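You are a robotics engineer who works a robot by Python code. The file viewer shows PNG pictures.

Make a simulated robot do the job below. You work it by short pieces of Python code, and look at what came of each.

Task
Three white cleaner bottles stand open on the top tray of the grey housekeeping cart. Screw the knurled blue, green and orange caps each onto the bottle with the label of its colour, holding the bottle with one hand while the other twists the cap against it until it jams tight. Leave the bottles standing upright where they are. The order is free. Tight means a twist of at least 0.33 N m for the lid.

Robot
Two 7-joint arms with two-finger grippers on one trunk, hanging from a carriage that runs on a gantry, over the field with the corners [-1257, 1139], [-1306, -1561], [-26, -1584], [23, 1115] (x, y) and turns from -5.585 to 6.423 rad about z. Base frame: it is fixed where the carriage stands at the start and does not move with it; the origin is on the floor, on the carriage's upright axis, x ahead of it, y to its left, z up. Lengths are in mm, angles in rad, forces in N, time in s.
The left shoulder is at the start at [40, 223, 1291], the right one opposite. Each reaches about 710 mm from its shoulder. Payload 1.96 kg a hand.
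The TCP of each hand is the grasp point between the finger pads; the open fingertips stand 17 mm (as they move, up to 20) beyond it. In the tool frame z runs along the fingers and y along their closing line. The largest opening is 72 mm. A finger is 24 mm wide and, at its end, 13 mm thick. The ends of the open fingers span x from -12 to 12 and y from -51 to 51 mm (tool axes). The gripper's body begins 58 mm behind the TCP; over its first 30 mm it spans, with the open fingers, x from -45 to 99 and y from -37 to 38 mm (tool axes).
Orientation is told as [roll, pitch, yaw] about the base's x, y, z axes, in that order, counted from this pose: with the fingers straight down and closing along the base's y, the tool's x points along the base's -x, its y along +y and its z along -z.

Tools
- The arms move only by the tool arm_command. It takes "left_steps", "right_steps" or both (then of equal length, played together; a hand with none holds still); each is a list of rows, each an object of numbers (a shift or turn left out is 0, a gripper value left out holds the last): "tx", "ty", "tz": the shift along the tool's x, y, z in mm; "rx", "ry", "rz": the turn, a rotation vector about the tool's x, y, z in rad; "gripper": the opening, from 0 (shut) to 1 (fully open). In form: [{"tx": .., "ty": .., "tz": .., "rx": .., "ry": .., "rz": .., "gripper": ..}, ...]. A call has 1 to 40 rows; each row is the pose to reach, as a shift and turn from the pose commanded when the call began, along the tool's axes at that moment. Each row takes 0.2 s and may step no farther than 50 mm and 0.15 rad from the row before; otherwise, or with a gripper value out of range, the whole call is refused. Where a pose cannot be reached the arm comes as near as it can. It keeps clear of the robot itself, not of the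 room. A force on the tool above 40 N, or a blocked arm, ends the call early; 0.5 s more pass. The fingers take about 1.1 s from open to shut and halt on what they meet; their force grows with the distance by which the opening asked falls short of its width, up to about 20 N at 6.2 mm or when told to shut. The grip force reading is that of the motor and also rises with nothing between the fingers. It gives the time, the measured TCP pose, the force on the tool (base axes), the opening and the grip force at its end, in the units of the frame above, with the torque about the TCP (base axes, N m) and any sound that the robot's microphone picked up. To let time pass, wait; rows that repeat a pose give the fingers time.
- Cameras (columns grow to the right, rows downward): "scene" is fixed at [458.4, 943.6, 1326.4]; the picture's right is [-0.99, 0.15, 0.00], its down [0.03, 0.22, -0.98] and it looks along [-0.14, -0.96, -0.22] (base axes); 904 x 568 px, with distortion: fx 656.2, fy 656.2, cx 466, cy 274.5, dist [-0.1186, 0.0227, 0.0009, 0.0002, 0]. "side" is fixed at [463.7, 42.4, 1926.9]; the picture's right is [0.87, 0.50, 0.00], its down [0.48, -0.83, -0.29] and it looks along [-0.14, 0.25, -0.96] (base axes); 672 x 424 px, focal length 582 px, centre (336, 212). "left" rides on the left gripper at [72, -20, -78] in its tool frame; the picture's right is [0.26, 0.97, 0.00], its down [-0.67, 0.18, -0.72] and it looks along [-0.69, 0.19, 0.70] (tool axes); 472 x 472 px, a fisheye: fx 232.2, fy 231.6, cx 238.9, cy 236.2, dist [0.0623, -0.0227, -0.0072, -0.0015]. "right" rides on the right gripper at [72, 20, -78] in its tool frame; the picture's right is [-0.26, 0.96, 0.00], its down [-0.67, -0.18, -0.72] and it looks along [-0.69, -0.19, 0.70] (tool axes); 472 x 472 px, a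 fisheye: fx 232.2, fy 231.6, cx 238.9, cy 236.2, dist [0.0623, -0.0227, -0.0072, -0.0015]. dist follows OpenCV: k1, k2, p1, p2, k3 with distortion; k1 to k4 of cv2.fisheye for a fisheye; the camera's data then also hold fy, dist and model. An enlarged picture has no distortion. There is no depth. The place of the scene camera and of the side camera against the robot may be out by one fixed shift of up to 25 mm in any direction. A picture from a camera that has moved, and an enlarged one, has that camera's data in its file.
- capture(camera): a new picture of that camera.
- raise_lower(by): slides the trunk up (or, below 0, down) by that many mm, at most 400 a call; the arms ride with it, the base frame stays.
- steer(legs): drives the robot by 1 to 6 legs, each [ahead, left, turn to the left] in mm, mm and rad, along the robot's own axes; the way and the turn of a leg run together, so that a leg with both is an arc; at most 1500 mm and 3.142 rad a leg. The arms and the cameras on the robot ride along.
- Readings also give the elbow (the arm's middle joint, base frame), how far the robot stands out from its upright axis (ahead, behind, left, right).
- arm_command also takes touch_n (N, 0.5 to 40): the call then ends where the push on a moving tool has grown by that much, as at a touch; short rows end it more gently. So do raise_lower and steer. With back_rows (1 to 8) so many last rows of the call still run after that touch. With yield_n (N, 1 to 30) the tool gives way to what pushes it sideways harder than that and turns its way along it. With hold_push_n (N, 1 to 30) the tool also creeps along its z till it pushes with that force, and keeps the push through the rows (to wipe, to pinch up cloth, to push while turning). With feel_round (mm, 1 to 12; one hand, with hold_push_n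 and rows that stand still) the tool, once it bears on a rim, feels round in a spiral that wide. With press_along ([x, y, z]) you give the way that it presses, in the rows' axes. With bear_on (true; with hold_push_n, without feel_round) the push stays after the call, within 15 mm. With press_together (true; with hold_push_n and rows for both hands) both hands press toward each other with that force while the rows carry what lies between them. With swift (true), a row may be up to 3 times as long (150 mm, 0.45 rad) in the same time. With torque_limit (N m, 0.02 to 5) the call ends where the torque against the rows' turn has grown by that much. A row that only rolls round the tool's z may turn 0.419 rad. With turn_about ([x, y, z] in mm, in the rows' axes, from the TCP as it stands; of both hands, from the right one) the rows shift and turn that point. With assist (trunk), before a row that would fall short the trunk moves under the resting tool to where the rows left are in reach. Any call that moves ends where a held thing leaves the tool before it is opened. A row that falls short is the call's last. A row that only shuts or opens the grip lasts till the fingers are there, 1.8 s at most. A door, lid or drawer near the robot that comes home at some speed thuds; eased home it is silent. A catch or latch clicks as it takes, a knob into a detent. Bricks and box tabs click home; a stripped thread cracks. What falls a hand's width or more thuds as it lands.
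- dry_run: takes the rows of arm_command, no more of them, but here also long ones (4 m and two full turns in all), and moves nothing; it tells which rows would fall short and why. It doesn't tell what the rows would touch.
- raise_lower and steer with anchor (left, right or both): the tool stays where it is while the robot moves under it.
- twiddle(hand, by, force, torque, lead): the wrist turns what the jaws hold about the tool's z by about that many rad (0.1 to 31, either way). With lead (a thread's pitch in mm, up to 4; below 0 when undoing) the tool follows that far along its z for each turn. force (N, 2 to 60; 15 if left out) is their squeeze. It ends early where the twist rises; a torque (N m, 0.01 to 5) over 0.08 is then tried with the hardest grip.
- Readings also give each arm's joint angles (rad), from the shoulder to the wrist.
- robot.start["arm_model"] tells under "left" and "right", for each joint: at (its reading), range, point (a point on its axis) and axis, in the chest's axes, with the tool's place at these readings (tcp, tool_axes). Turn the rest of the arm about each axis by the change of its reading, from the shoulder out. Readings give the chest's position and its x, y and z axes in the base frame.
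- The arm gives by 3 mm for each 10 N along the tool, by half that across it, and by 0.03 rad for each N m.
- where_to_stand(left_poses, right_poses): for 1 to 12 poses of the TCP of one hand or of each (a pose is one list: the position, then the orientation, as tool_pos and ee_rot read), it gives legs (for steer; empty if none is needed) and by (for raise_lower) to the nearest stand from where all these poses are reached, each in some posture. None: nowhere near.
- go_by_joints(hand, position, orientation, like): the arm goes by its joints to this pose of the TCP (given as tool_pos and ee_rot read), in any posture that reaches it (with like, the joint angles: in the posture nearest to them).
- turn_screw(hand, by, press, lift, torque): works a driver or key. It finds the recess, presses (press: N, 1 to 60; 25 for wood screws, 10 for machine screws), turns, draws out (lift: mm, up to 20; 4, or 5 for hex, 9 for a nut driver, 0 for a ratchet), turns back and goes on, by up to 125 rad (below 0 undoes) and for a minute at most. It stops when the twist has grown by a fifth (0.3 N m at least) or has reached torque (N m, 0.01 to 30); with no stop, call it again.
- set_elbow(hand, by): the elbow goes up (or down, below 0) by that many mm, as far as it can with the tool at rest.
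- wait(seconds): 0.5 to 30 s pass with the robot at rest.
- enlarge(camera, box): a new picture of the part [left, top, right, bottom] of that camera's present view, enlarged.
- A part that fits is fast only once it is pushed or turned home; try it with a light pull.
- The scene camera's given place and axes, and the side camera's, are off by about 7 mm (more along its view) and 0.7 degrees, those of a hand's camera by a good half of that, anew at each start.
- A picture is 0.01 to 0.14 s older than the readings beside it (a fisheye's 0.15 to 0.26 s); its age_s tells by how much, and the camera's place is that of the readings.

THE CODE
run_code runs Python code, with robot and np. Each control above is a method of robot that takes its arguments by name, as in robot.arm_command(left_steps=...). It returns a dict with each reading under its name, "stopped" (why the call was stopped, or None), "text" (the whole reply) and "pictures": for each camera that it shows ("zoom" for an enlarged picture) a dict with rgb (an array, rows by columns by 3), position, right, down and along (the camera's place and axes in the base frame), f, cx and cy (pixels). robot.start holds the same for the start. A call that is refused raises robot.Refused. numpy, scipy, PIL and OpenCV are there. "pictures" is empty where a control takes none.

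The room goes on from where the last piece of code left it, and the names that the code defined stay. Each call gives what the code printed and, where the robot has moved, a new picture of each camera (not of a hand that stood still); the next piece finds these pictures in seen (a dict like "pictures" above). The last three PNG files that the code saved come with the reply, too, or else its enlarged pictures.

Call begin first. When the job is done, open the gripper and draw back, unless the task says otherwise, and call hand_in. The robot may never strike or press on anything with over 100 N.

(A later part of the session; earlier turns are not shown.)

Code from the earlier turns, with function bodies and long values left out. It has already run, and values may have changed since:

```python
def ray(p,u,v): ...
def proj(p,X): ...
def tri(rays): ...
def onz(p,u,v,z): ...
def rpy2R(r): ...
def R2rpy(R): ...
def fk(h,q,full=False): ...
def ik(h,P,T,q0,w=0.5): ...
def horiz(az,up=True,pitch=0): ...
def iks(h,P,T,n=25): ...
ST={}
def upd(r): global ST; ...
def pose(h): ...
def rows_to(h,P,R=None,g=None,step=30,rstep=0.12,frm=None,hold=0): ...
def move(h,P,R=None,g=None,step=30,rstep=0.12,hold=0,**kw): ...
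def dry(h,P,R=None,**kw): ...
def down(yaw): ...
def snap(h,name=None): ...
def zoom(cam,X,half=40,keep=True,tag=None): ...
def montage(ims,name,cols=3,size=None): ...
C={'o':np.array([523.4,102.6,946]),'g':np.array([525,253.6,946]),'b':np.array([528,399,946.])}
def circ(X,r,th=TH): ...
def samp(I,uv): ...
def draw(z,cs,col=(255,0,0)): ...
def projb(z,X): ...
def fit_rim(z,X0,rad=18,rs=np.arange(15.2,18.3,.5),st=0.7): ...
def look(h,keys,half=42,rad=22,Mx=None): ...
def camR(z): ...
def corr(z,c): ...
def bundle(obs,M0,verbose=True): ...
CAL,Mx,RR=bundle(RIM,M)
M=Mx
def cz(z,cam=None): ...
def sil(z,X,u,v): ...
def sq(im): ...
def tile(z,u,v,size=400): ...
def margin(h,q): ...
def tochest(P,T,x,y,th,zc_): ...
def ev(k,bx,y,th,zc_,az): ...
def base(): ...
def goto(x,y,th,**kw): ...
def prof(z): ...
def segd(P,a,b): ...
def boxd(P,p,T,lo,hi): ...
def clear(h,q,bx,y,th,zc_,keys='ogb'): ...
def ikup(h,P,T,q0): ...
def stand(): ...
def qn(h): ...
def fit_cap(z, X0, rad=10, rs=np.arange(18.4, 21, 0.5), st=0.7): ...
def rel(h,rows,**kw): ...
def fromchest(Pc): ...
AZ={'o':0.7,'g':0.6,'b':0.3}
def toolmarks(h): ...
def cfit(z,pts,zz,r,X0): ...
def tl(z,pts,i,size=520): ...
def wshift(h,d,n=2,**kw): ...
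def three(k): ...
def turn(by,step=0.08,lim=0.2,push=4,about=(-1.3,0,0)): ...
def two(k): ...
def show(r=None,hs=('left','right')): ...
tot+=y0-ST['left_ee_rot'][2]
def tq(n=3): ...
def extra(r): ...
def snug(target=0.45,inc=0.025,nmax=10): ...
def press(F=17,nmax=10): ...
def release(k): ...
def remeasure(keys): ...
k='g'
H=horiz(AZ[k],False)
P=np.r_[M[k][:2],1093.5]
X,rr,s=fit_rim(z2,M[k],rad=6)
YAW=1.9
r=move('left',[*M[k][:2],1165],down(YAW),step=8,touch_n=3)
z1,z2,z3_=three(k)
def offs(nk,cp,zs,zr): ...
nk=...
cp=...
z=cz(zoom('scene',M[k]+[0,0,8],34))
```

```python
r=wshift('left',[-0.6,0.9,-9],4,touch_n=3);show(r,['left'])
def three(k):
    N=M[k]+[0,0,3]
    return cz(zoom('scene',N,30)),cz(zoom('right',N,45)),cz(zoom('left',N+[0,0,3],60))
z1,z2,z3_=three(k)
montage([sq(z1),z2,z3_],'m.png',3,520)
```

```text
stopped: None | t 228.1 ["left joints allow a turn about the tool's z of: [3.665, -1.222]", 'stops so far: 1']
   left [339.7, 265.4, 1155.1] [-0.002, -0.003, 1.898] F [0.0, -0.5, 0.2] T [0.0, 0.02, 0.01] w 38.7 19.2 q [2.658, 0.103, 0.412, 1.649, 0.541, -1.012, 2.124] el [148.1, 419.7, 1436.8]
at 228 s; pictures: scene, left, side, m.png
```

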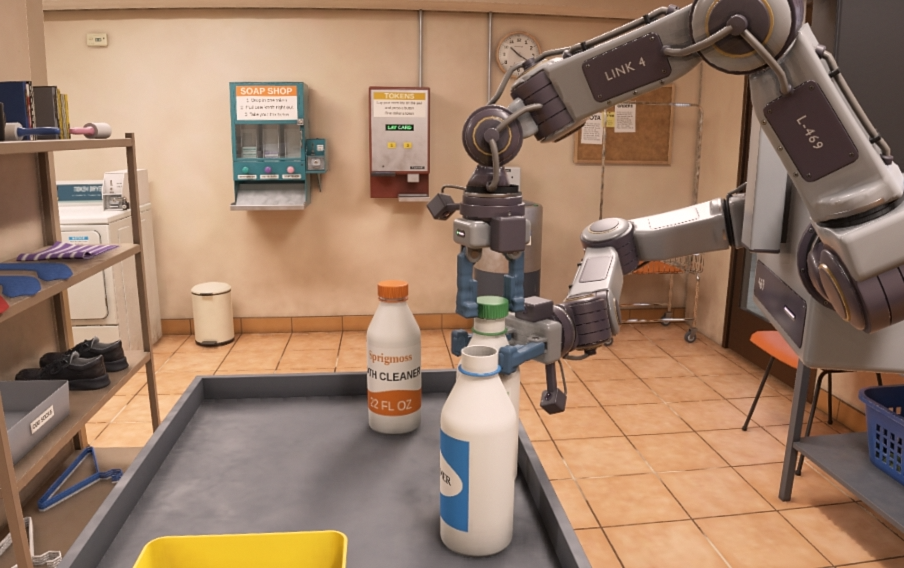

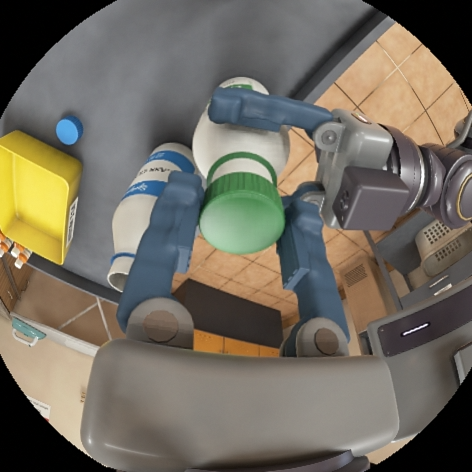

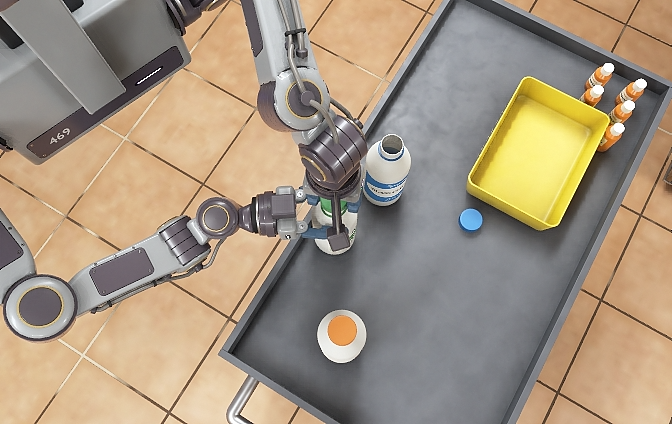

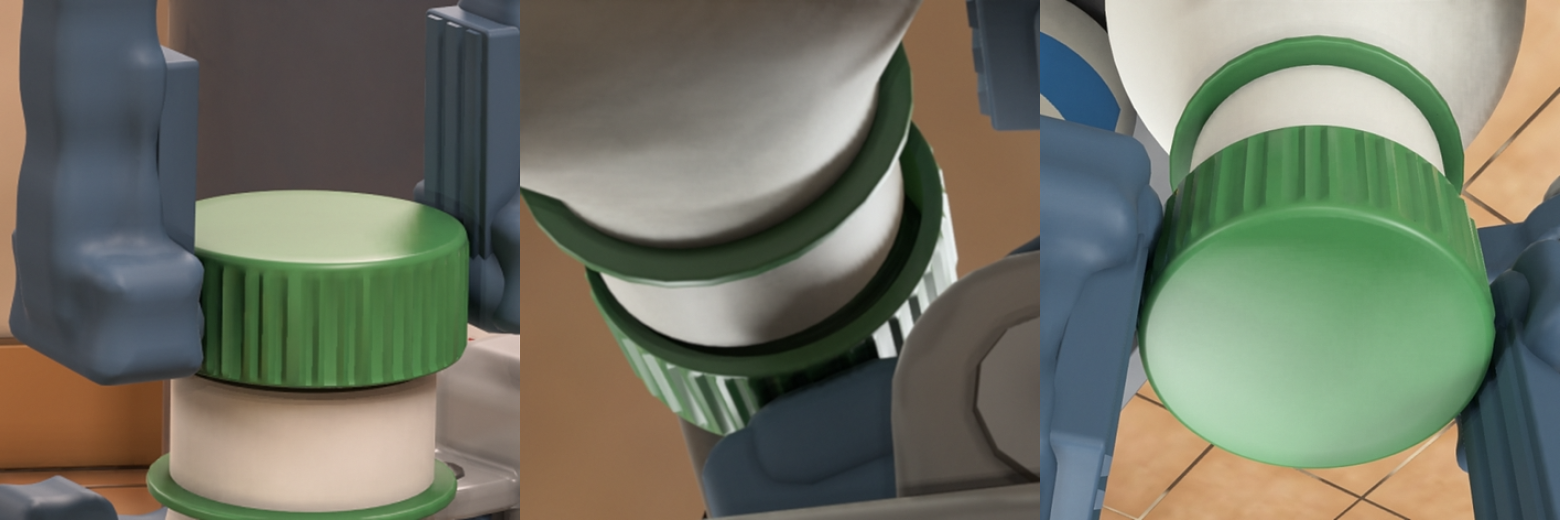

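```python
nk=[[],[(603,278),(650,325),(720,347),(790,336),(850,300),(895,240),(903,195)],[]]
cp=[[],[(587,275),(605,318),(655,360),(730,377),(800,367),(860,340),(915,285),(942,215),(935,160)],[]]
offs(nk,cp,(z1,z2,z3_),(1135.5,1136,1137))
r=wshift('left',[0.5,-0.6,0],1);show(r,['left'])
r=rel('left',[{'tz':0.8*i} for i in range(1,21)],touch_n=3);show(r)
z1,z2,z3_=three(k)
montage([sq(z1),z2,z3_],'m.png',3,520)
```

```text
right [337.3   263.684] 0.36 [(1135.5, array([-0.2,  1. ])), (1136, array([0. , 1.1])), (1137, array([0.5, 1.3]))]
stopped: None | t 228.7 ["left joints allow a turn about the tool's z of: [3.665, -1.222]", 'stops so far: 1']
   left [338.9, 263.9, 1155.5] [-0.002, -0.003, 1.898] F [0.5, 1.1, 0.5] T [-0.03, 0.03, 0.01] w 38.7 19.1 q [2.655, 0.099, 0.412, 1.641, 0.541, -1.016, 2.122] el [145.3, 416.4, 1431.6]
stopped: stopped in row 15 (left hand): the force on the tool changed by as much as was asked; the commanded pose now lies on the row's line, as far along as the tool got | t 232.3 ["left joints allow a turn about the tool's z of: [3.84, -1.222]", 'stops so far: 1']
   left [339.8, 265.6, 1143.3] [0.0, -0.003, 1.898] F [-0.6, -0.7, -0.3] T [0.02, 0.04, 0.03] w 38.7 19.3 q [2.634, 0.106, 0.417, 1.658, 0.538, -0.981, 2.131] el [149.2, 413.4, 1430.1]
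   right [339.0, 264.9, 1092.8] [2.559, -1.566, -1.965] F [0.1, -0.1, 0.4] T [0.0, 0.01, 0.0] w 58.2 18.2 q [1.34, 0.159, 1.276, 1.686, -0.473, 0.538, -1.878] el [75.9, -68.2, 1147.8]
at 232 s; pictures: scene, right, left, side, m.png
```

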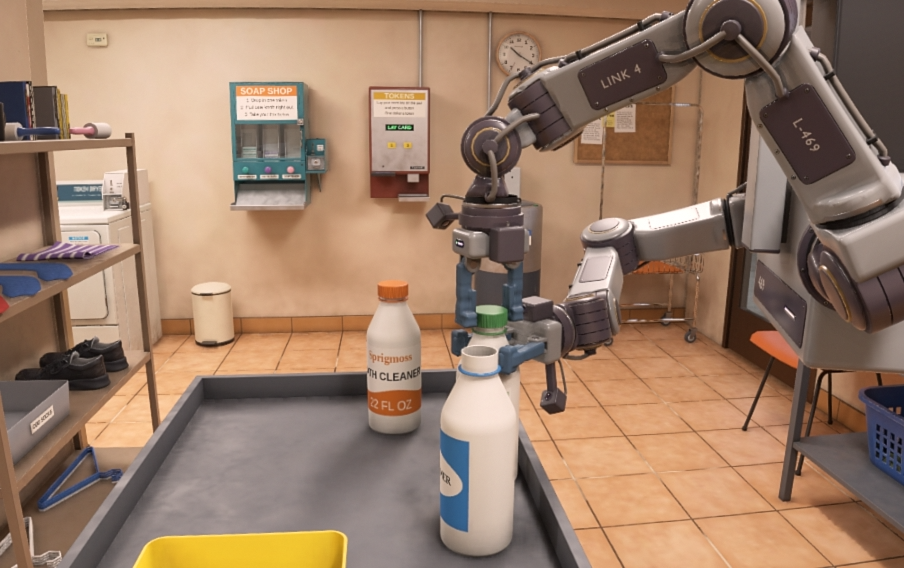

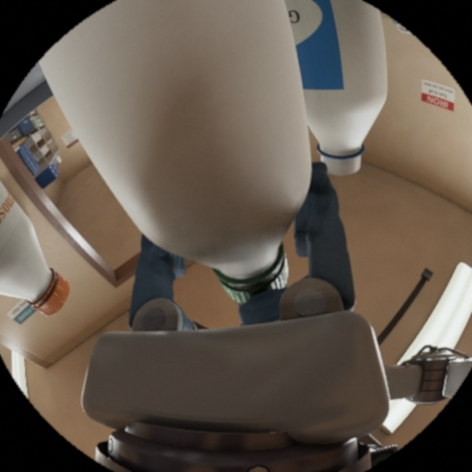

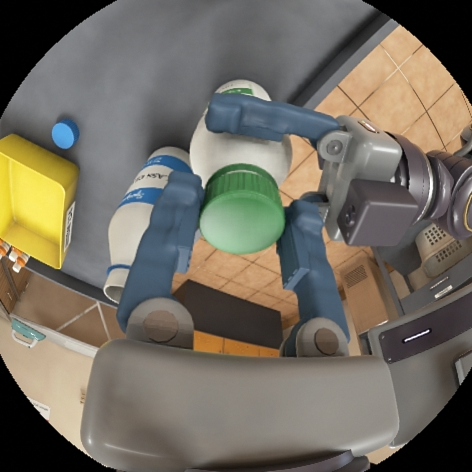

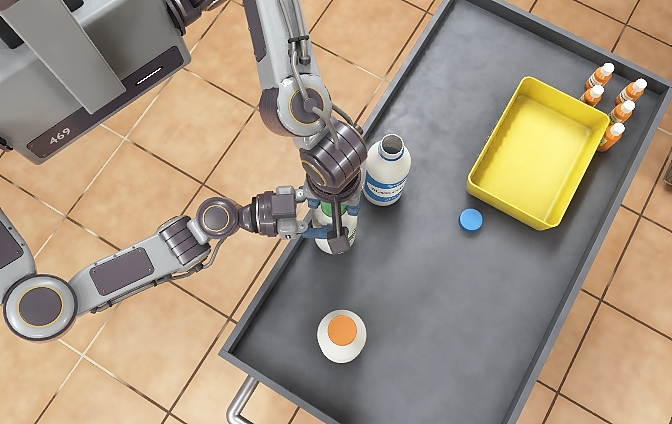

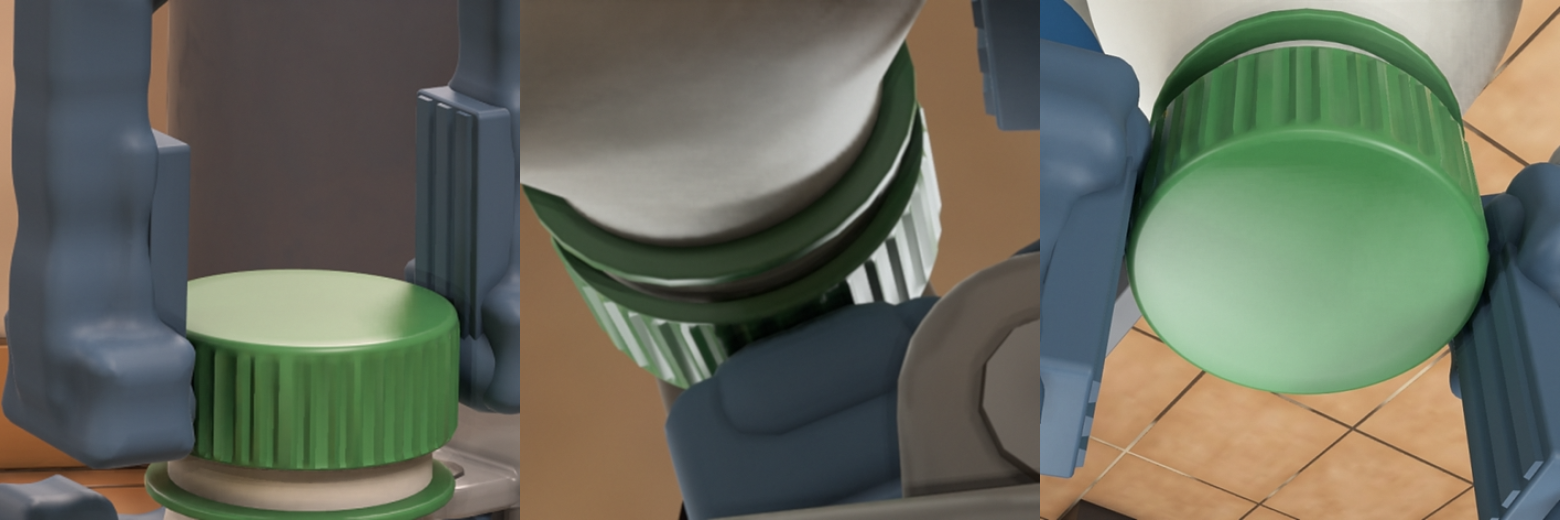

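```python
def stroke(by,about=(0,0,0),seg=1.1,step=0.08):
    global tot
    done=0
    while done<by-0.02:
        b=min(seg,by-done);y0=ST['left_ee_rot'][2]
        r=turn(b,step=step,lim=0.25,push=3,about=about)
        d=(y0-ST['left_ee_rot'][2]+1)%(2*np.pi)-1;tot+=d;done+=b;print('total',round(tot,2))
        if r['stopped'] or extra(r) or ST['left_joint angles'][1]<-0.14 or ST['left_torque'][2]>0.13 or np.linalg.norm(ST['left_ft_force'][:2])>6: break
tot=0
stroke(2.2,about=(-0.3,0,0))
z1,z2,z3_=two(k)
montage([sq(z1),z2,sq(z3_)],'m.png',3,520)
```

```text
stopped: None | t 235.6 ["left joints allow a turn about the tool's z of: [2.793, -2.269]", 'stops so far: 1']
   left [339.8, 265.9, 1142.9] [0.001, 0.0, 0.801] F [0.2, 0.1, 2.9] T [0.0, 0.02, 0.05] w 38.7 19.9 q [2.684, 0.009, 0.246, 1.684, 0.216, -1.004, 1.203] el [137.2, 399.1, 1440.4]
   right [339.1, 265.0, 1092.8] [2.727, -1.567, -2.134] F [-0.8, 1.6, -0.7] T [-0.04, -0.02, -0.04] w 58.2 18.1 q [1.34, 0.157, 1.276, 1.686, -0.473, 0.539, -1.88] el [75.4, -64.6, 1149.0]
total 1.1
stopped: None | t 238.9 ["left joints allow a turn about the tool's z of: [1.745, -3.491]", 'stops so far: 1']
   left [339.9, 265.3, 1142.2] [0.002, -0.001, -0.298] F [0.6, 0.3, 2.7] T [-0.04, 0.04, 0.02] w 38.7 19.3 q [2.702, -0.105, 0.073, 1.689, -0.117, -1.004, 0.279] el [121.2, 377.6, 1438.5]
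   right [339.1, 264.9, 1092.9] [2.606, -1.564, -2.015] F [-0.3, 0.9, -0.4] T [-0.04, -0.04, -0.06] w 58.2 17.8 q [1.34, 0.157, 1.276, 1.686, -0.473, 0.539, -1.88] el [75.4, -64.6, 1149.0]
total 2.2
at 239 s; pictures: scene, left, side, m.png
```

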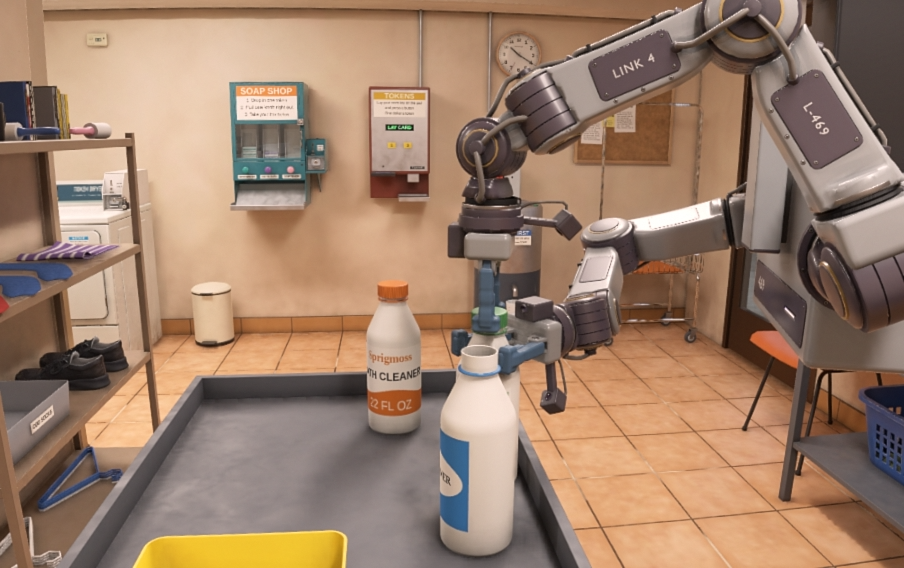

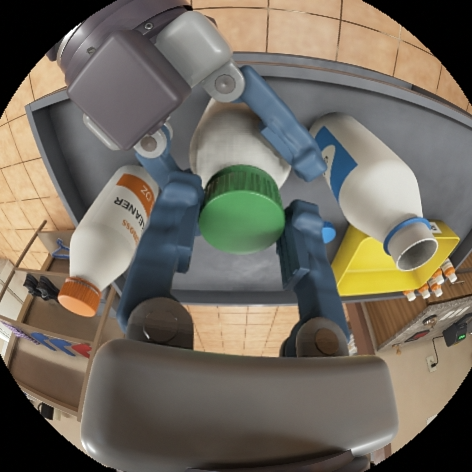

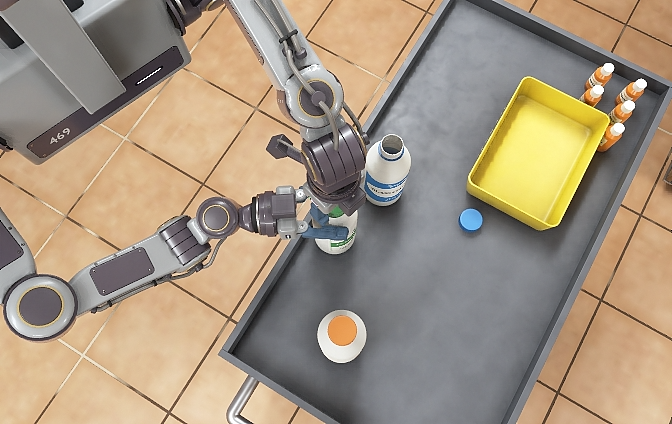

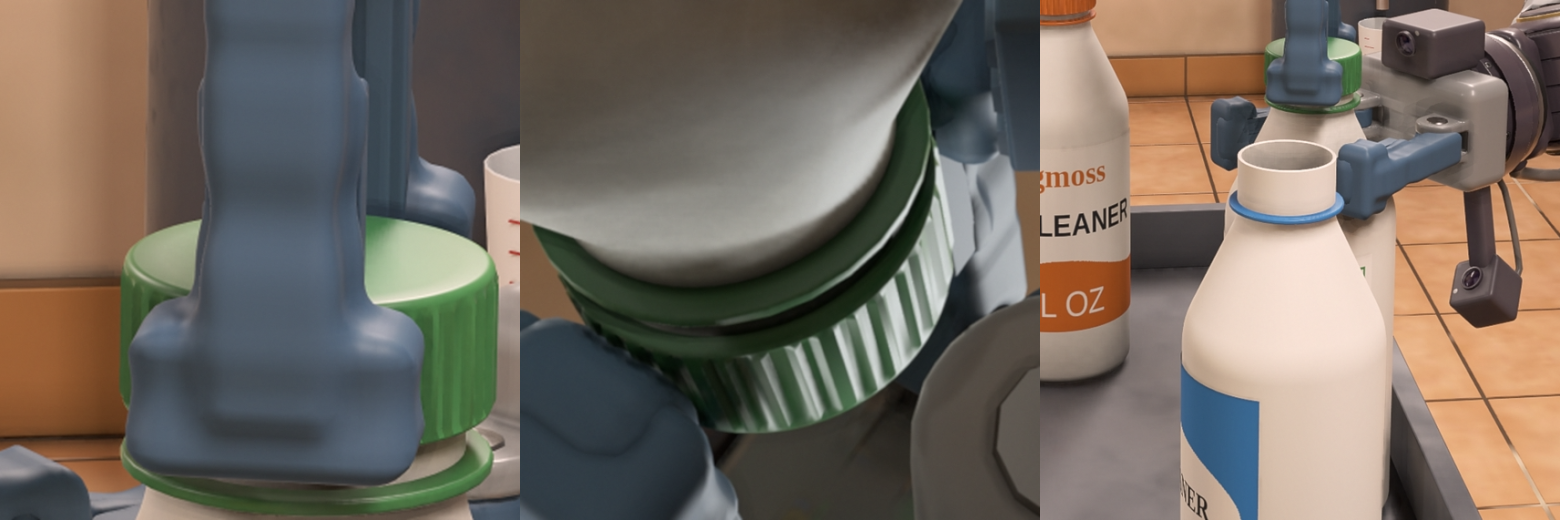

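```python
def unwind(by,up=0.7,regrip=True):
    r=rel('left',[{'gripper':0.72}]*2)
    n=int(np.ceil(by/0.12))
    r=rel('left',[{'rz':-by*i/n,'tz':-up*min(1,i/3)} for i in range(1,n+1)]+[{'rz':-by,'tz':-up}]);show(r,['left'])
    if regrip:
        r=rel('left',[{'gripper':0.6},{'gripper':0.0},{'gripper':0.0}]);show(r)
unwind(2.2)
stroke(1.9,seg=0.95)
z1,z2,z3_=two(k)
montage([sq(z1),z2,sq(z3_)],'m.png',3,520)
```

```text
stopped: None | t 244.2 ["left joints allow a turn about the tool's z of: [3.84, -1.222]", 'stops so far: 1']
   left [339.9, 265.2, 1144.5] [0.001, -0.002, 1.9] F [-0.2, -0.3, -1.0] T [-0.02, 0.02, -0.02] w 51.3 0.0 q [2.62, 0.126, 0.449, 1.653, 0.592, -0.972, 2.105] el [154.2, 419.8, 1427.1]
stopped: None | t 245.6 ["left joints allow a turn about the tool's z of: [3.84, -1.222]", 'stops so far: 1']
   left [340.0, 265.5, 1142.2] [0.001, -0.004, 1.901] F [0.2, 0.5, 0.5] T [-0.01, 0.03, -0.01] w 38.9 20.0 q [2.618, 0.127, 0.449, 1.655, 0.592, -0.969, 2.107] el [155.7, 420.6, 1430.0]
   right [339.1, 264.8, 1092.9] [2.674, -1.566, -2.082] F [0.1, 0.2, 1.1] T [-0.06, 0.0, -0.05] w 58.2 17.4 q [1.34, 0.159, 1.276, 1.686, -0.471, 0.538, -1.88] el [77.5, -69.2, 1148.5]
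stopped: None | t 248.6 ["left joints allow a turn about the tool's z of: [2.967, -2.269]", 'stops so far: 1']
   left [339.6, 265.9, 1141.3] [0.002, 0.0, 0.951] F [-1.0, -0.7, -0.1] T [0.0, 0.01, 0.01] w 38.9 19.8 q [2.667, 0.04, 0.298, 1.679, 0.316, -0.995, 1.299] el [139.6, 403.8, 1436.7]
   right [339.3, 264.8, 1092.9] [2.675, -1.565, -2.084] F [0.2, 0.3, 1.1] T [-0.04, 0.02, -0.03] w 58.2 17.3 q [1.34, 0.157, 1.276, 1.686, -0.471, 0.539, -1.88] el [74.9, -67.5, 1149.2]
total 3.15
stopped: None | t 251.5 ["left joints allow a turn about the tool's z of: [2.094, -3.142]", 'stops so far: 1']
   left [338.7, 264.9, 1140.5] [-0.002, 0.003, -0.005] F [0.5, -1.1, 2.6] T [-0.03, 0.05, 0.05] w 38.9 20.2 q [2.695, -0.054, 0.147, 1.691, 0.026, -1.002, 0.496] el [127.7, 387.5, 1435.3]
   right [339.2, 264.9, 1092.9] [2.869, -1.565, -2.278] F [-1.0, 2.1, 0.9] T [-0.02, -0.03, -0.04] w 57.3 17.6 q [1.34, 0.157, 1.276, 1.686, -0.473, 0.539, -1.881] el [74.9, -67.5, 1149.2]
total 4.1
at 252 s; pictures: scene, right, left, side, m.png
```

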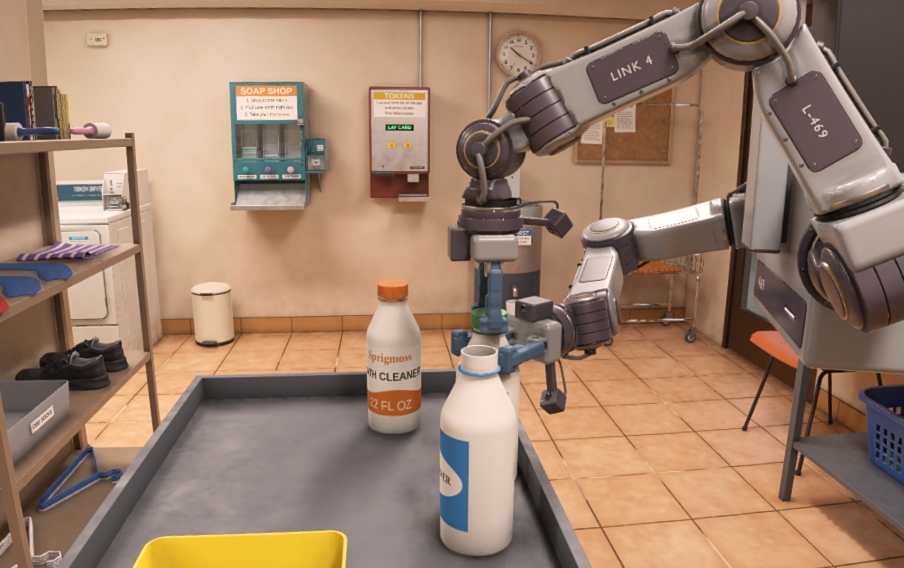

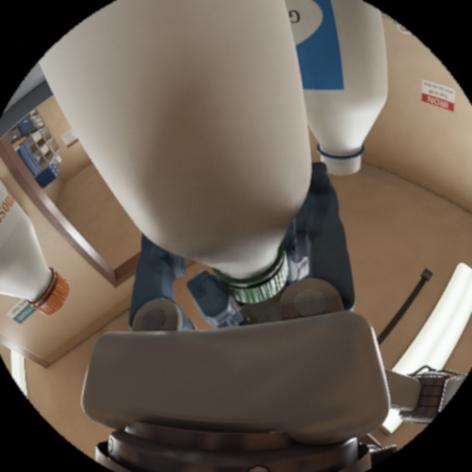

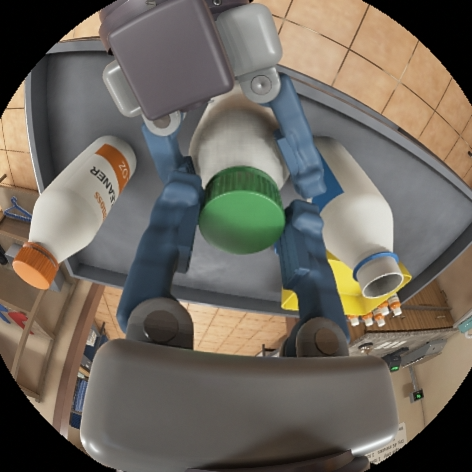

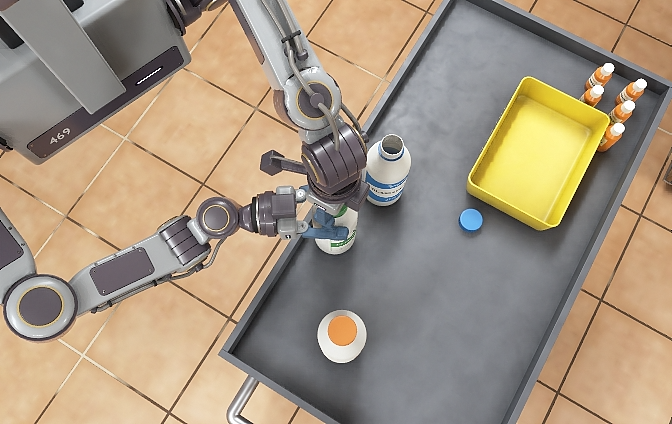

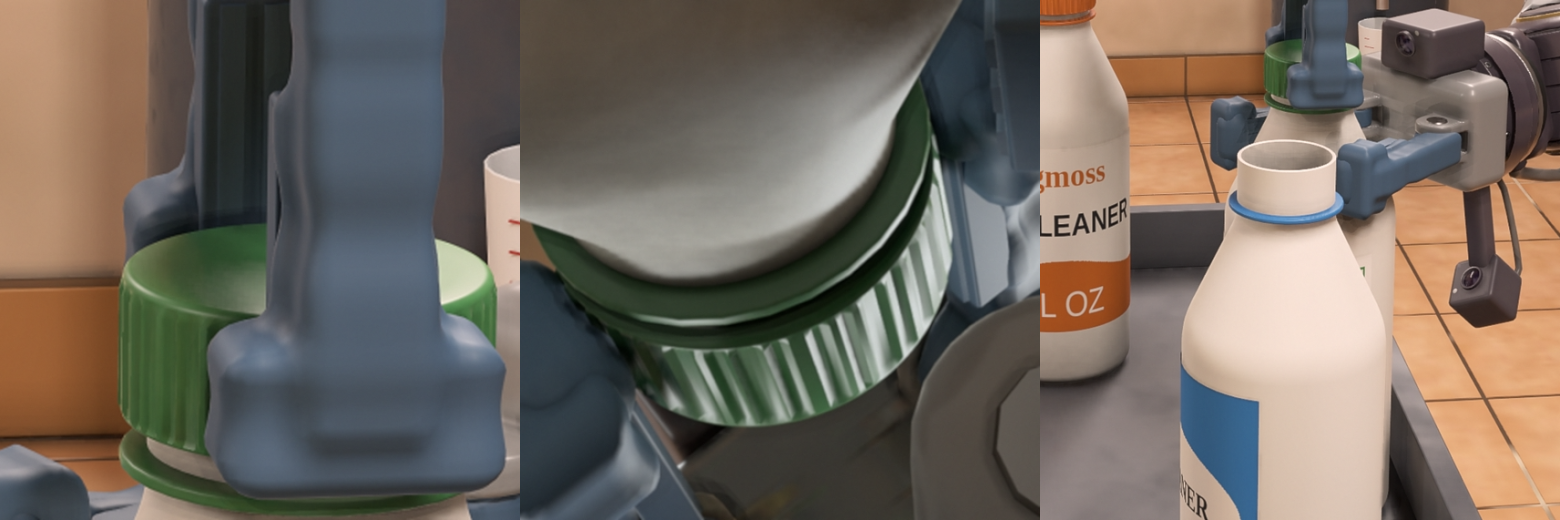

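```python
unwind(1.75,up=1.0,regrip=False)
press(16);show(None)
z1,z2,z3_=three(k)
montage([sq(cz(zoom('scene',M[k],42))),z2,z3_],'m.png',3,520)
```

```text
stopped: None | t 255.8 ["left joints allow a turn about the tool's z of: [3.84, -1.396]", 'stops so far: 1']
   left [338.3, 266.0, 1141.6] [-0.007, 0.002, 1.75] F [0.3, 0.1, 0.7] T [-0.02, -0.05, -0.03] w 51.7 0.0 q [2.621, 0.129, 0.449, 1.663, 0.586, -0.955, 1.96] el [155.6, 421.8, 1427.6]
press [339.1, 264.9, 1092.9] [-0.5, 1.5, 3.8] [-0.05, 0.0, 0.01] 57.3 18.1 []
press [339.2, 264.8, 1092.9] [-1.2, 0.5, 6.6] [-0.15, 0.02, -0.02] 57.3 17.7 []
press [339.1, 264.9, 1092.9] [-2.1, 0.6, 9.7] [-0.17, 0.03, -0.01] 57.3 17.5 []
press [339.1, 264.9, 1092.9] [-1.8, -0.8, 11.4] [-0.2, 0.03, -0.02] 57.3 17.9 []
press [339.2, 265.0, 1092.9] [-2.9, -0.4, 14.0] [-0.18, 0.07, -0.03] 57.3 17.2 []
press [339.3, 264.8, 1092.9] [-2.5, 0.6, 17.8] [-0.25, 0.09, -0.07] 57.3 17.9 []
   left [338.8, 266.1, 1141.8] [-0.005, 0.002, 1.747] F [0.6, -0.5, 0.5] T [-0.03, -0.02, 0.0] w 51.7 0.1 q [2.621, 0.129, 0.449, 1.663, 0.586, -0.955, 1.958] el [155.6, 421.8, 1427.6]
   right [339.3, 264.8, 1092.9] [2.949, -1.563, -2.359] F [-2.5, 0.6, 17.8] T [-0.25, 0.09, -0.07] w 57.3 17.9 q [1.34, 0.159, 1.271, 1.686, -0.48, 0.538, -1.881] el [80.0, -67.0, 1147.1]
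at 261 s; pictures: scene, right, left, side, m.png
```

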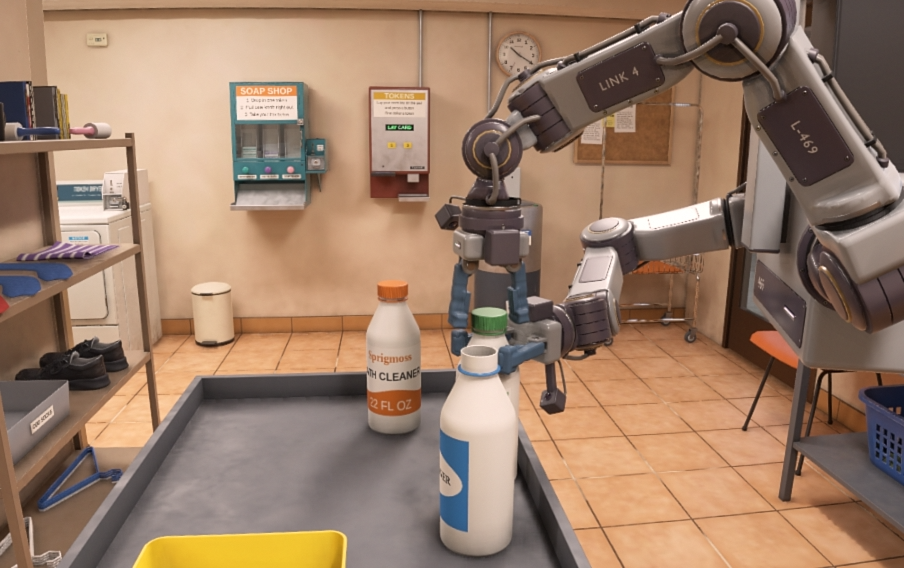

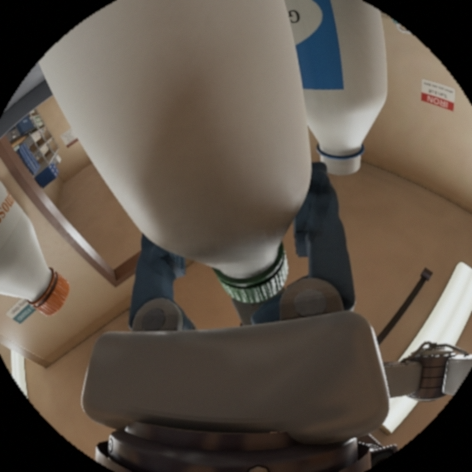

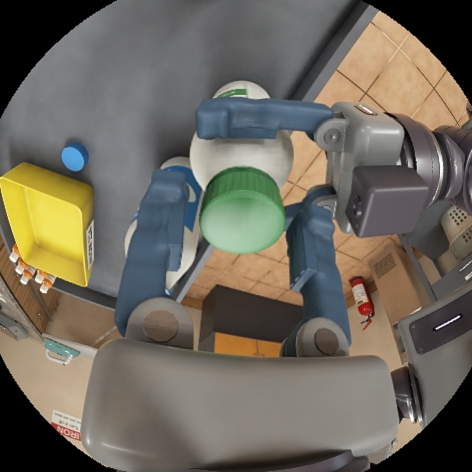

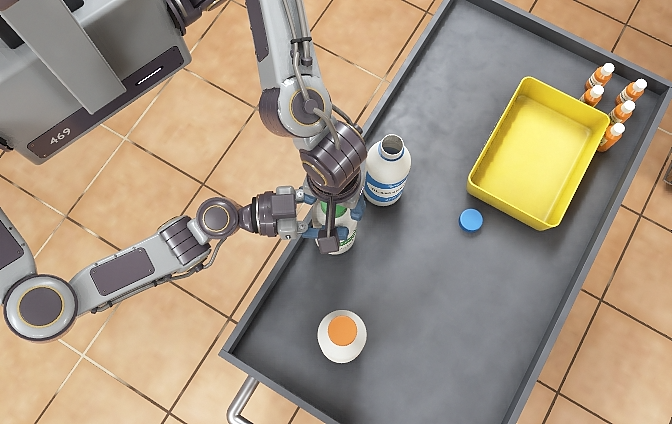

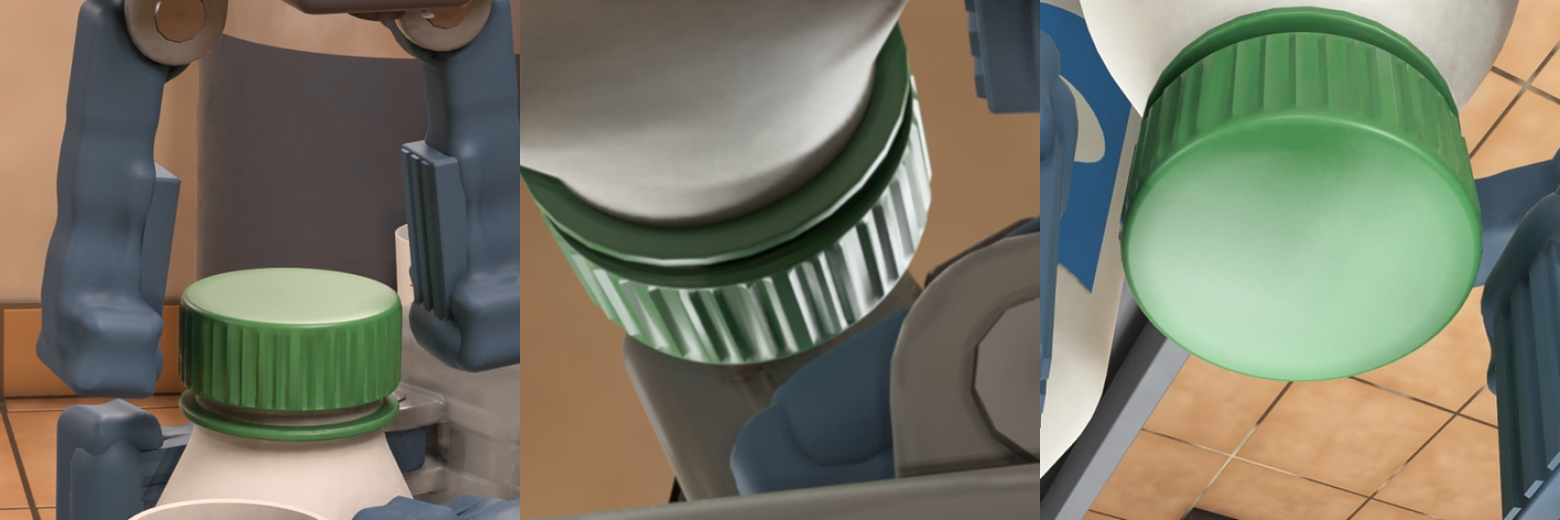

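```python
def runup(nmax=14):
    global tot
    for i in range(nmax):
        r=rel('left',[{'rz':0.04,'tz':0.025},{'rz':0.08,'tz':0.05},{'rz':0.08,'tz':0.05}],torque_limit=0.7);tot+=0.08
        print(round(tot,2),'T',ST['left_torque'][2],ST['right_torque'][2],'F',ST['left_ft_force'],ST['right_ft_force'],'z',ST['left_tool_pos'][2],'w',ST['right_gripper_width'],'j2',ST['left_joint angles'][1],extra(r))
        if r['stopped'] or extra(r) or ST['left_joint angles'][1]<-0.14: return False
        if ST['left_torque'][2]>0.25: return True
    return False
r=rel('left',[{'gripper':0.6},{'gripper':0.0},{'gripper':0.0}]);show(r)
if runup(): snug(target=0.45,inc=0.03,nmax=10)
z1,z2,z3_=two(k)
montage([sq(z1),z2,sq(cz(zoom('side',M[k]-[0,0,100],50)))],'m.png',3,520)
```

```text
stopped: None | t 263.3 ["left joints allow a turn about the tool's z of: [3.84, -1.396]", 'stops so far: 1']
   left [338.3, 266.3, 1142.0] [-0.007, 0.0, 1.75] F [0.1, 1.9, 0.6] T [-0.01, -0.06, 0.0] w 39.2 19.1 q [2.623, 0.129, 0.45, 1.667, 0.588, -0.953, 1.96] el [153.4, 420.9, 1428.8]
   right [339.3, 264.8, 1092.9] [3.032, -1.562, -2.436] F [-2.0, -1.6, 16.7] T [-0.15, 0.05, 0.01] w 57.3 17.8 q [1.34, 0.159, 1.271, 1.686, -0.482, 0.536, -1.883] el [78.0, -65.4, 1146.8]
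4.18 T 0.03 -0.03 F [1.5, 3.6, -0.7] [-1.9, -1.9, 16.4] z 1142.0 w 57.3 j2 0.119 []
4.26 T 0.12 -0.05 F [1.0, 3.0, -0.1] [-1.8, -1.4, 16.9] z 1141.9 w 57.3 j2 0.112 []
4.34 T 0.19 -0.14 F [0.8, 0.4, 1.2] [-2.1, 0.7, 16.7] z 1141.8 w 57.3 j2 0.106 []
4.42 T 0.29 -0.2 F [2.4, 0.4, 0.2] [-1.1, 0.0, 16.4] z 1141.8 w 57.3 j2 0.099 []
0 yaw 1.409 z 1141.8 T 0.34 (0.305, -0.305) F [1.7, 4.0, 0.1] [-1.6, 0.3, 16.9] w 39.2 57.3 j2 0.096 []
1 yaw 1.38 z 1141.8 T 0.36 (0.375, -0.365) F [1.0, 3.2, 0.1] [-2.0, -0.7, 16.6] w 39.2 57.3 j2 0.093 []
2 yaw 1.352 z 1141.7 T 0.41 (0.395, -0.4) F [1.4, 2.7, 1.4] [-2.1, -0.1, 16.5] w 39.2 57.3 j2 0.089 []
3 yaw 1.321 z 1141.8 T 0.44 (0.435, -0.415) F [1.9, 3.5, 0.6] [-2.3, -1.6, 17.3] w 39.2 57.3 j2 0.084 []
4 yaw 1.292 z 1141.7 T 0.46 (0.45, -0.47) F [0.8, 1.1, 0.4] [-1.8, -0.5, 16.4] w 39.2 57.3 j2 0.084 []
at 274 s; pictures: scene, right, left, side, m.png
```

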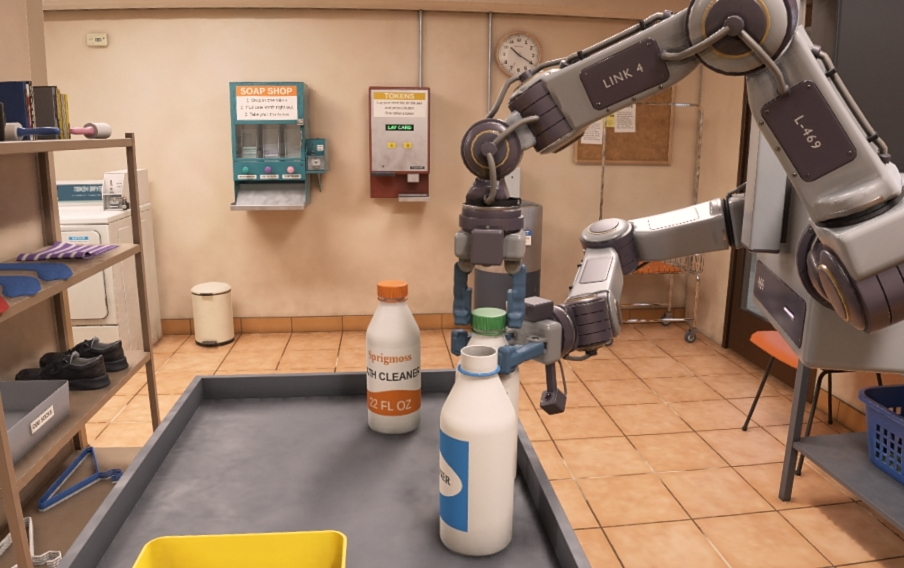

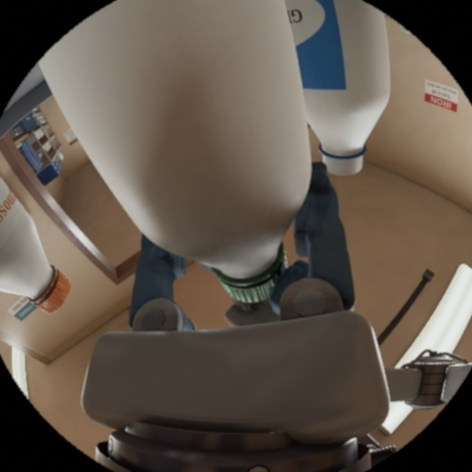

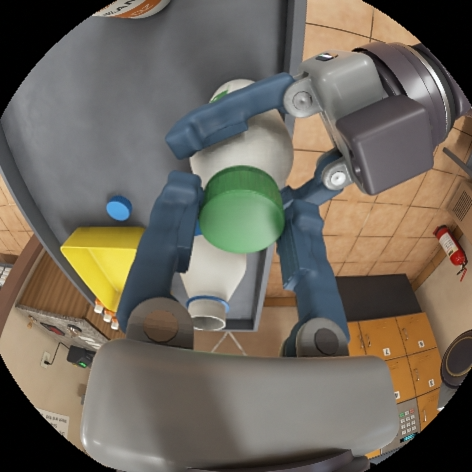

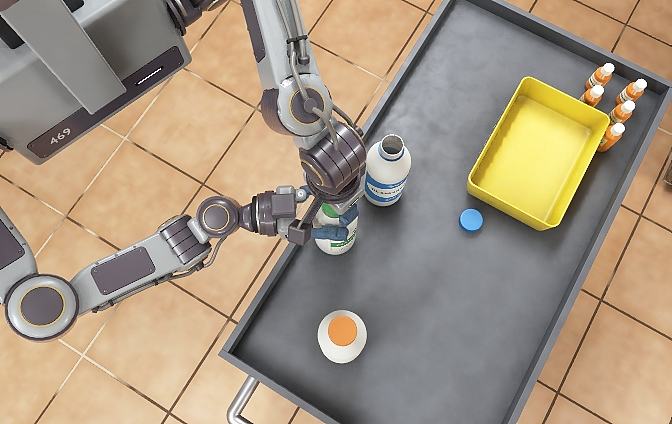

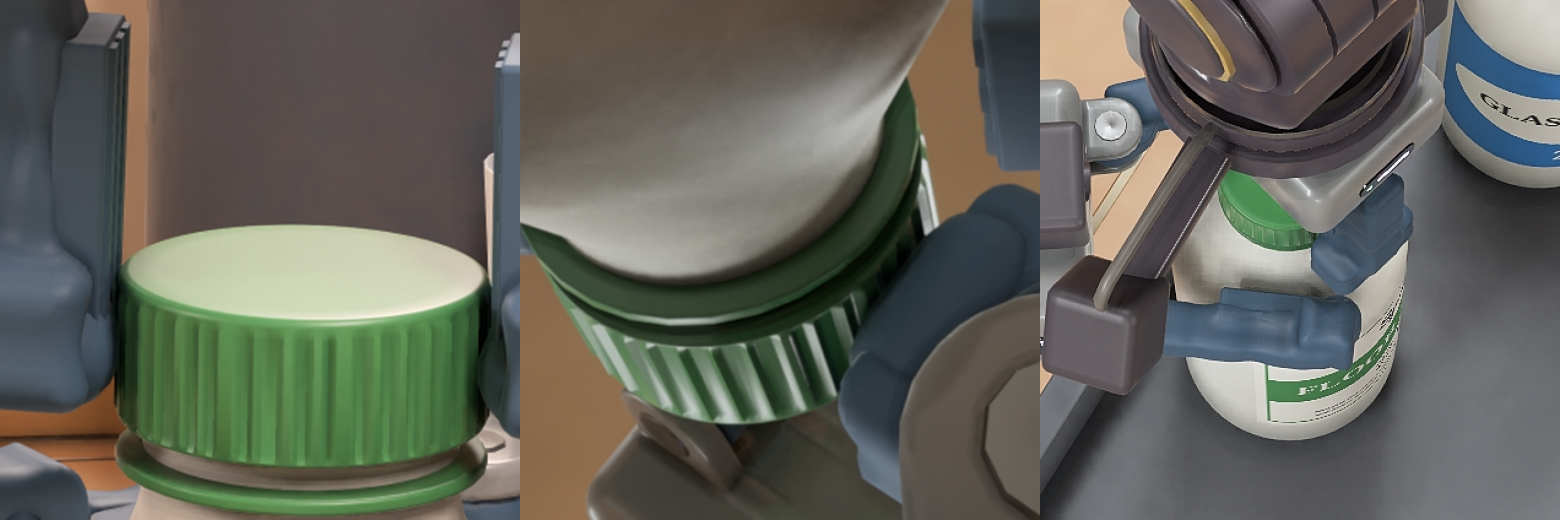

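```python
print(tq(4))
release('g')
zg=cz(zoom('scene',M[k],30))
r=upd(robot.raise_lower(by=185));show(r)
r=goto(-112,260,-0.9)
z=cz(zoom('side',M['b'],36));X,rr,s=fit_rim(z,M['b'],rad=8);print('neck',X,rr,s)
if s>1.2:M['b']=X
z=cz(zoom('side',C['b'],60));X,rr,s=fit_cap(z,C['b'],rad=6);print('cap',X,rr,s)
if s>.7:C['b']=X
print('bin edge',[onz(z,u,v,992) for u,v in [(400,50),(600,150)]])
montage([sq(zg),z],'m.png',2,500)
```

```text
(0.442, -0.46)
stopped: None | t 279.5 ["left joints allow a turn about the tool's z of: [4.189, -2.094]", 'stops so far: 1']
   left [338.4, 263.6, 1204.3] [-0.004, -0.006, 1.279] F [-0.5, 0.6, -0.1] T [0.02, -0.01, 0.01] w 56.0 0.0 q [2.745, 0.042, 0.353, 1.557, 0.483, -1.182, 1.506] el [124.8, 411.1, 1445.5]
ease [340.8, 265.7, 1093.5] [0.9, -0.7, 11.5] []
ease [340.8, 265.8, 1093.5] [1.4, -0.4, 5.4] []
ease [340.3, 265.7, 1093.6] [0.5, -0.4, 1.0] []
stopped: None | t 283.2 ["right joints allow a turn about the tool's z of: [4.014, -2.094]", 'stops so far: 1']
   right [339.2, 264.6, 1094.1] [3.056, -1.566, -2.463] F [-0.4, -0.6, 0.6] T [0.04, -0.02, 0.0] w 71.9 0.1 q [1.346, 0.159, 1.271, 1.686, -0.475, 0.539, -1.876] el [76.7, -65.2, 1149.3]
stopped: None | t 286.9 ["right joints allow a turn about the tool's z of: [5.76, -1.571]", 'stops so far: 1']
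   right [276.7, 222.0, 1097.0] [3.017, -1.566, -2.421] F [0.2, 0.4, 1.5] T [0.02, 0.0, 0.0] w 71.9 0.1 q [1.344, 0.384, 1.19, 2.033, -0.628, 0.602, -2.059] el [47.1, -119.5, 1149.1]
stopped: None | t 289.5 ['stops so far: 1']
   left [338.6, 264.2, 1386.6] [-0.003, -0.006, 1.279] F [0.1, -0.3, 0.0] T [0.02, 0.0, 0.0] w 56.0 0.1 q [2.747, 0.037, 0.34, 1.559, 0.457, -1.185, 1.524] el [121.1, 410.8, 1630.9]
   right [276.2, 224.8, 1279.7] [2.901, -1.565, -2.309] F [0.0, 0.3, 0.1] T [0.02, 0.02, 0.0] w 71.9 0.1 q [1.339, 0.386, 1.192, 2.033, -0.628, 0.6, -2.061] el [47.1, -117.8, 1328.9]
neck [ 370.238  384.172 1134.301] 16.39 1.46
cap [535.482 406.428 951.5  ] 19.69 0.88
bin edge [array([528.292, 486.542, 992.   ]), array([633.929, 487.707, 992.   ])]
at 292 s; pictures: scene, right, left, side, m.png
```

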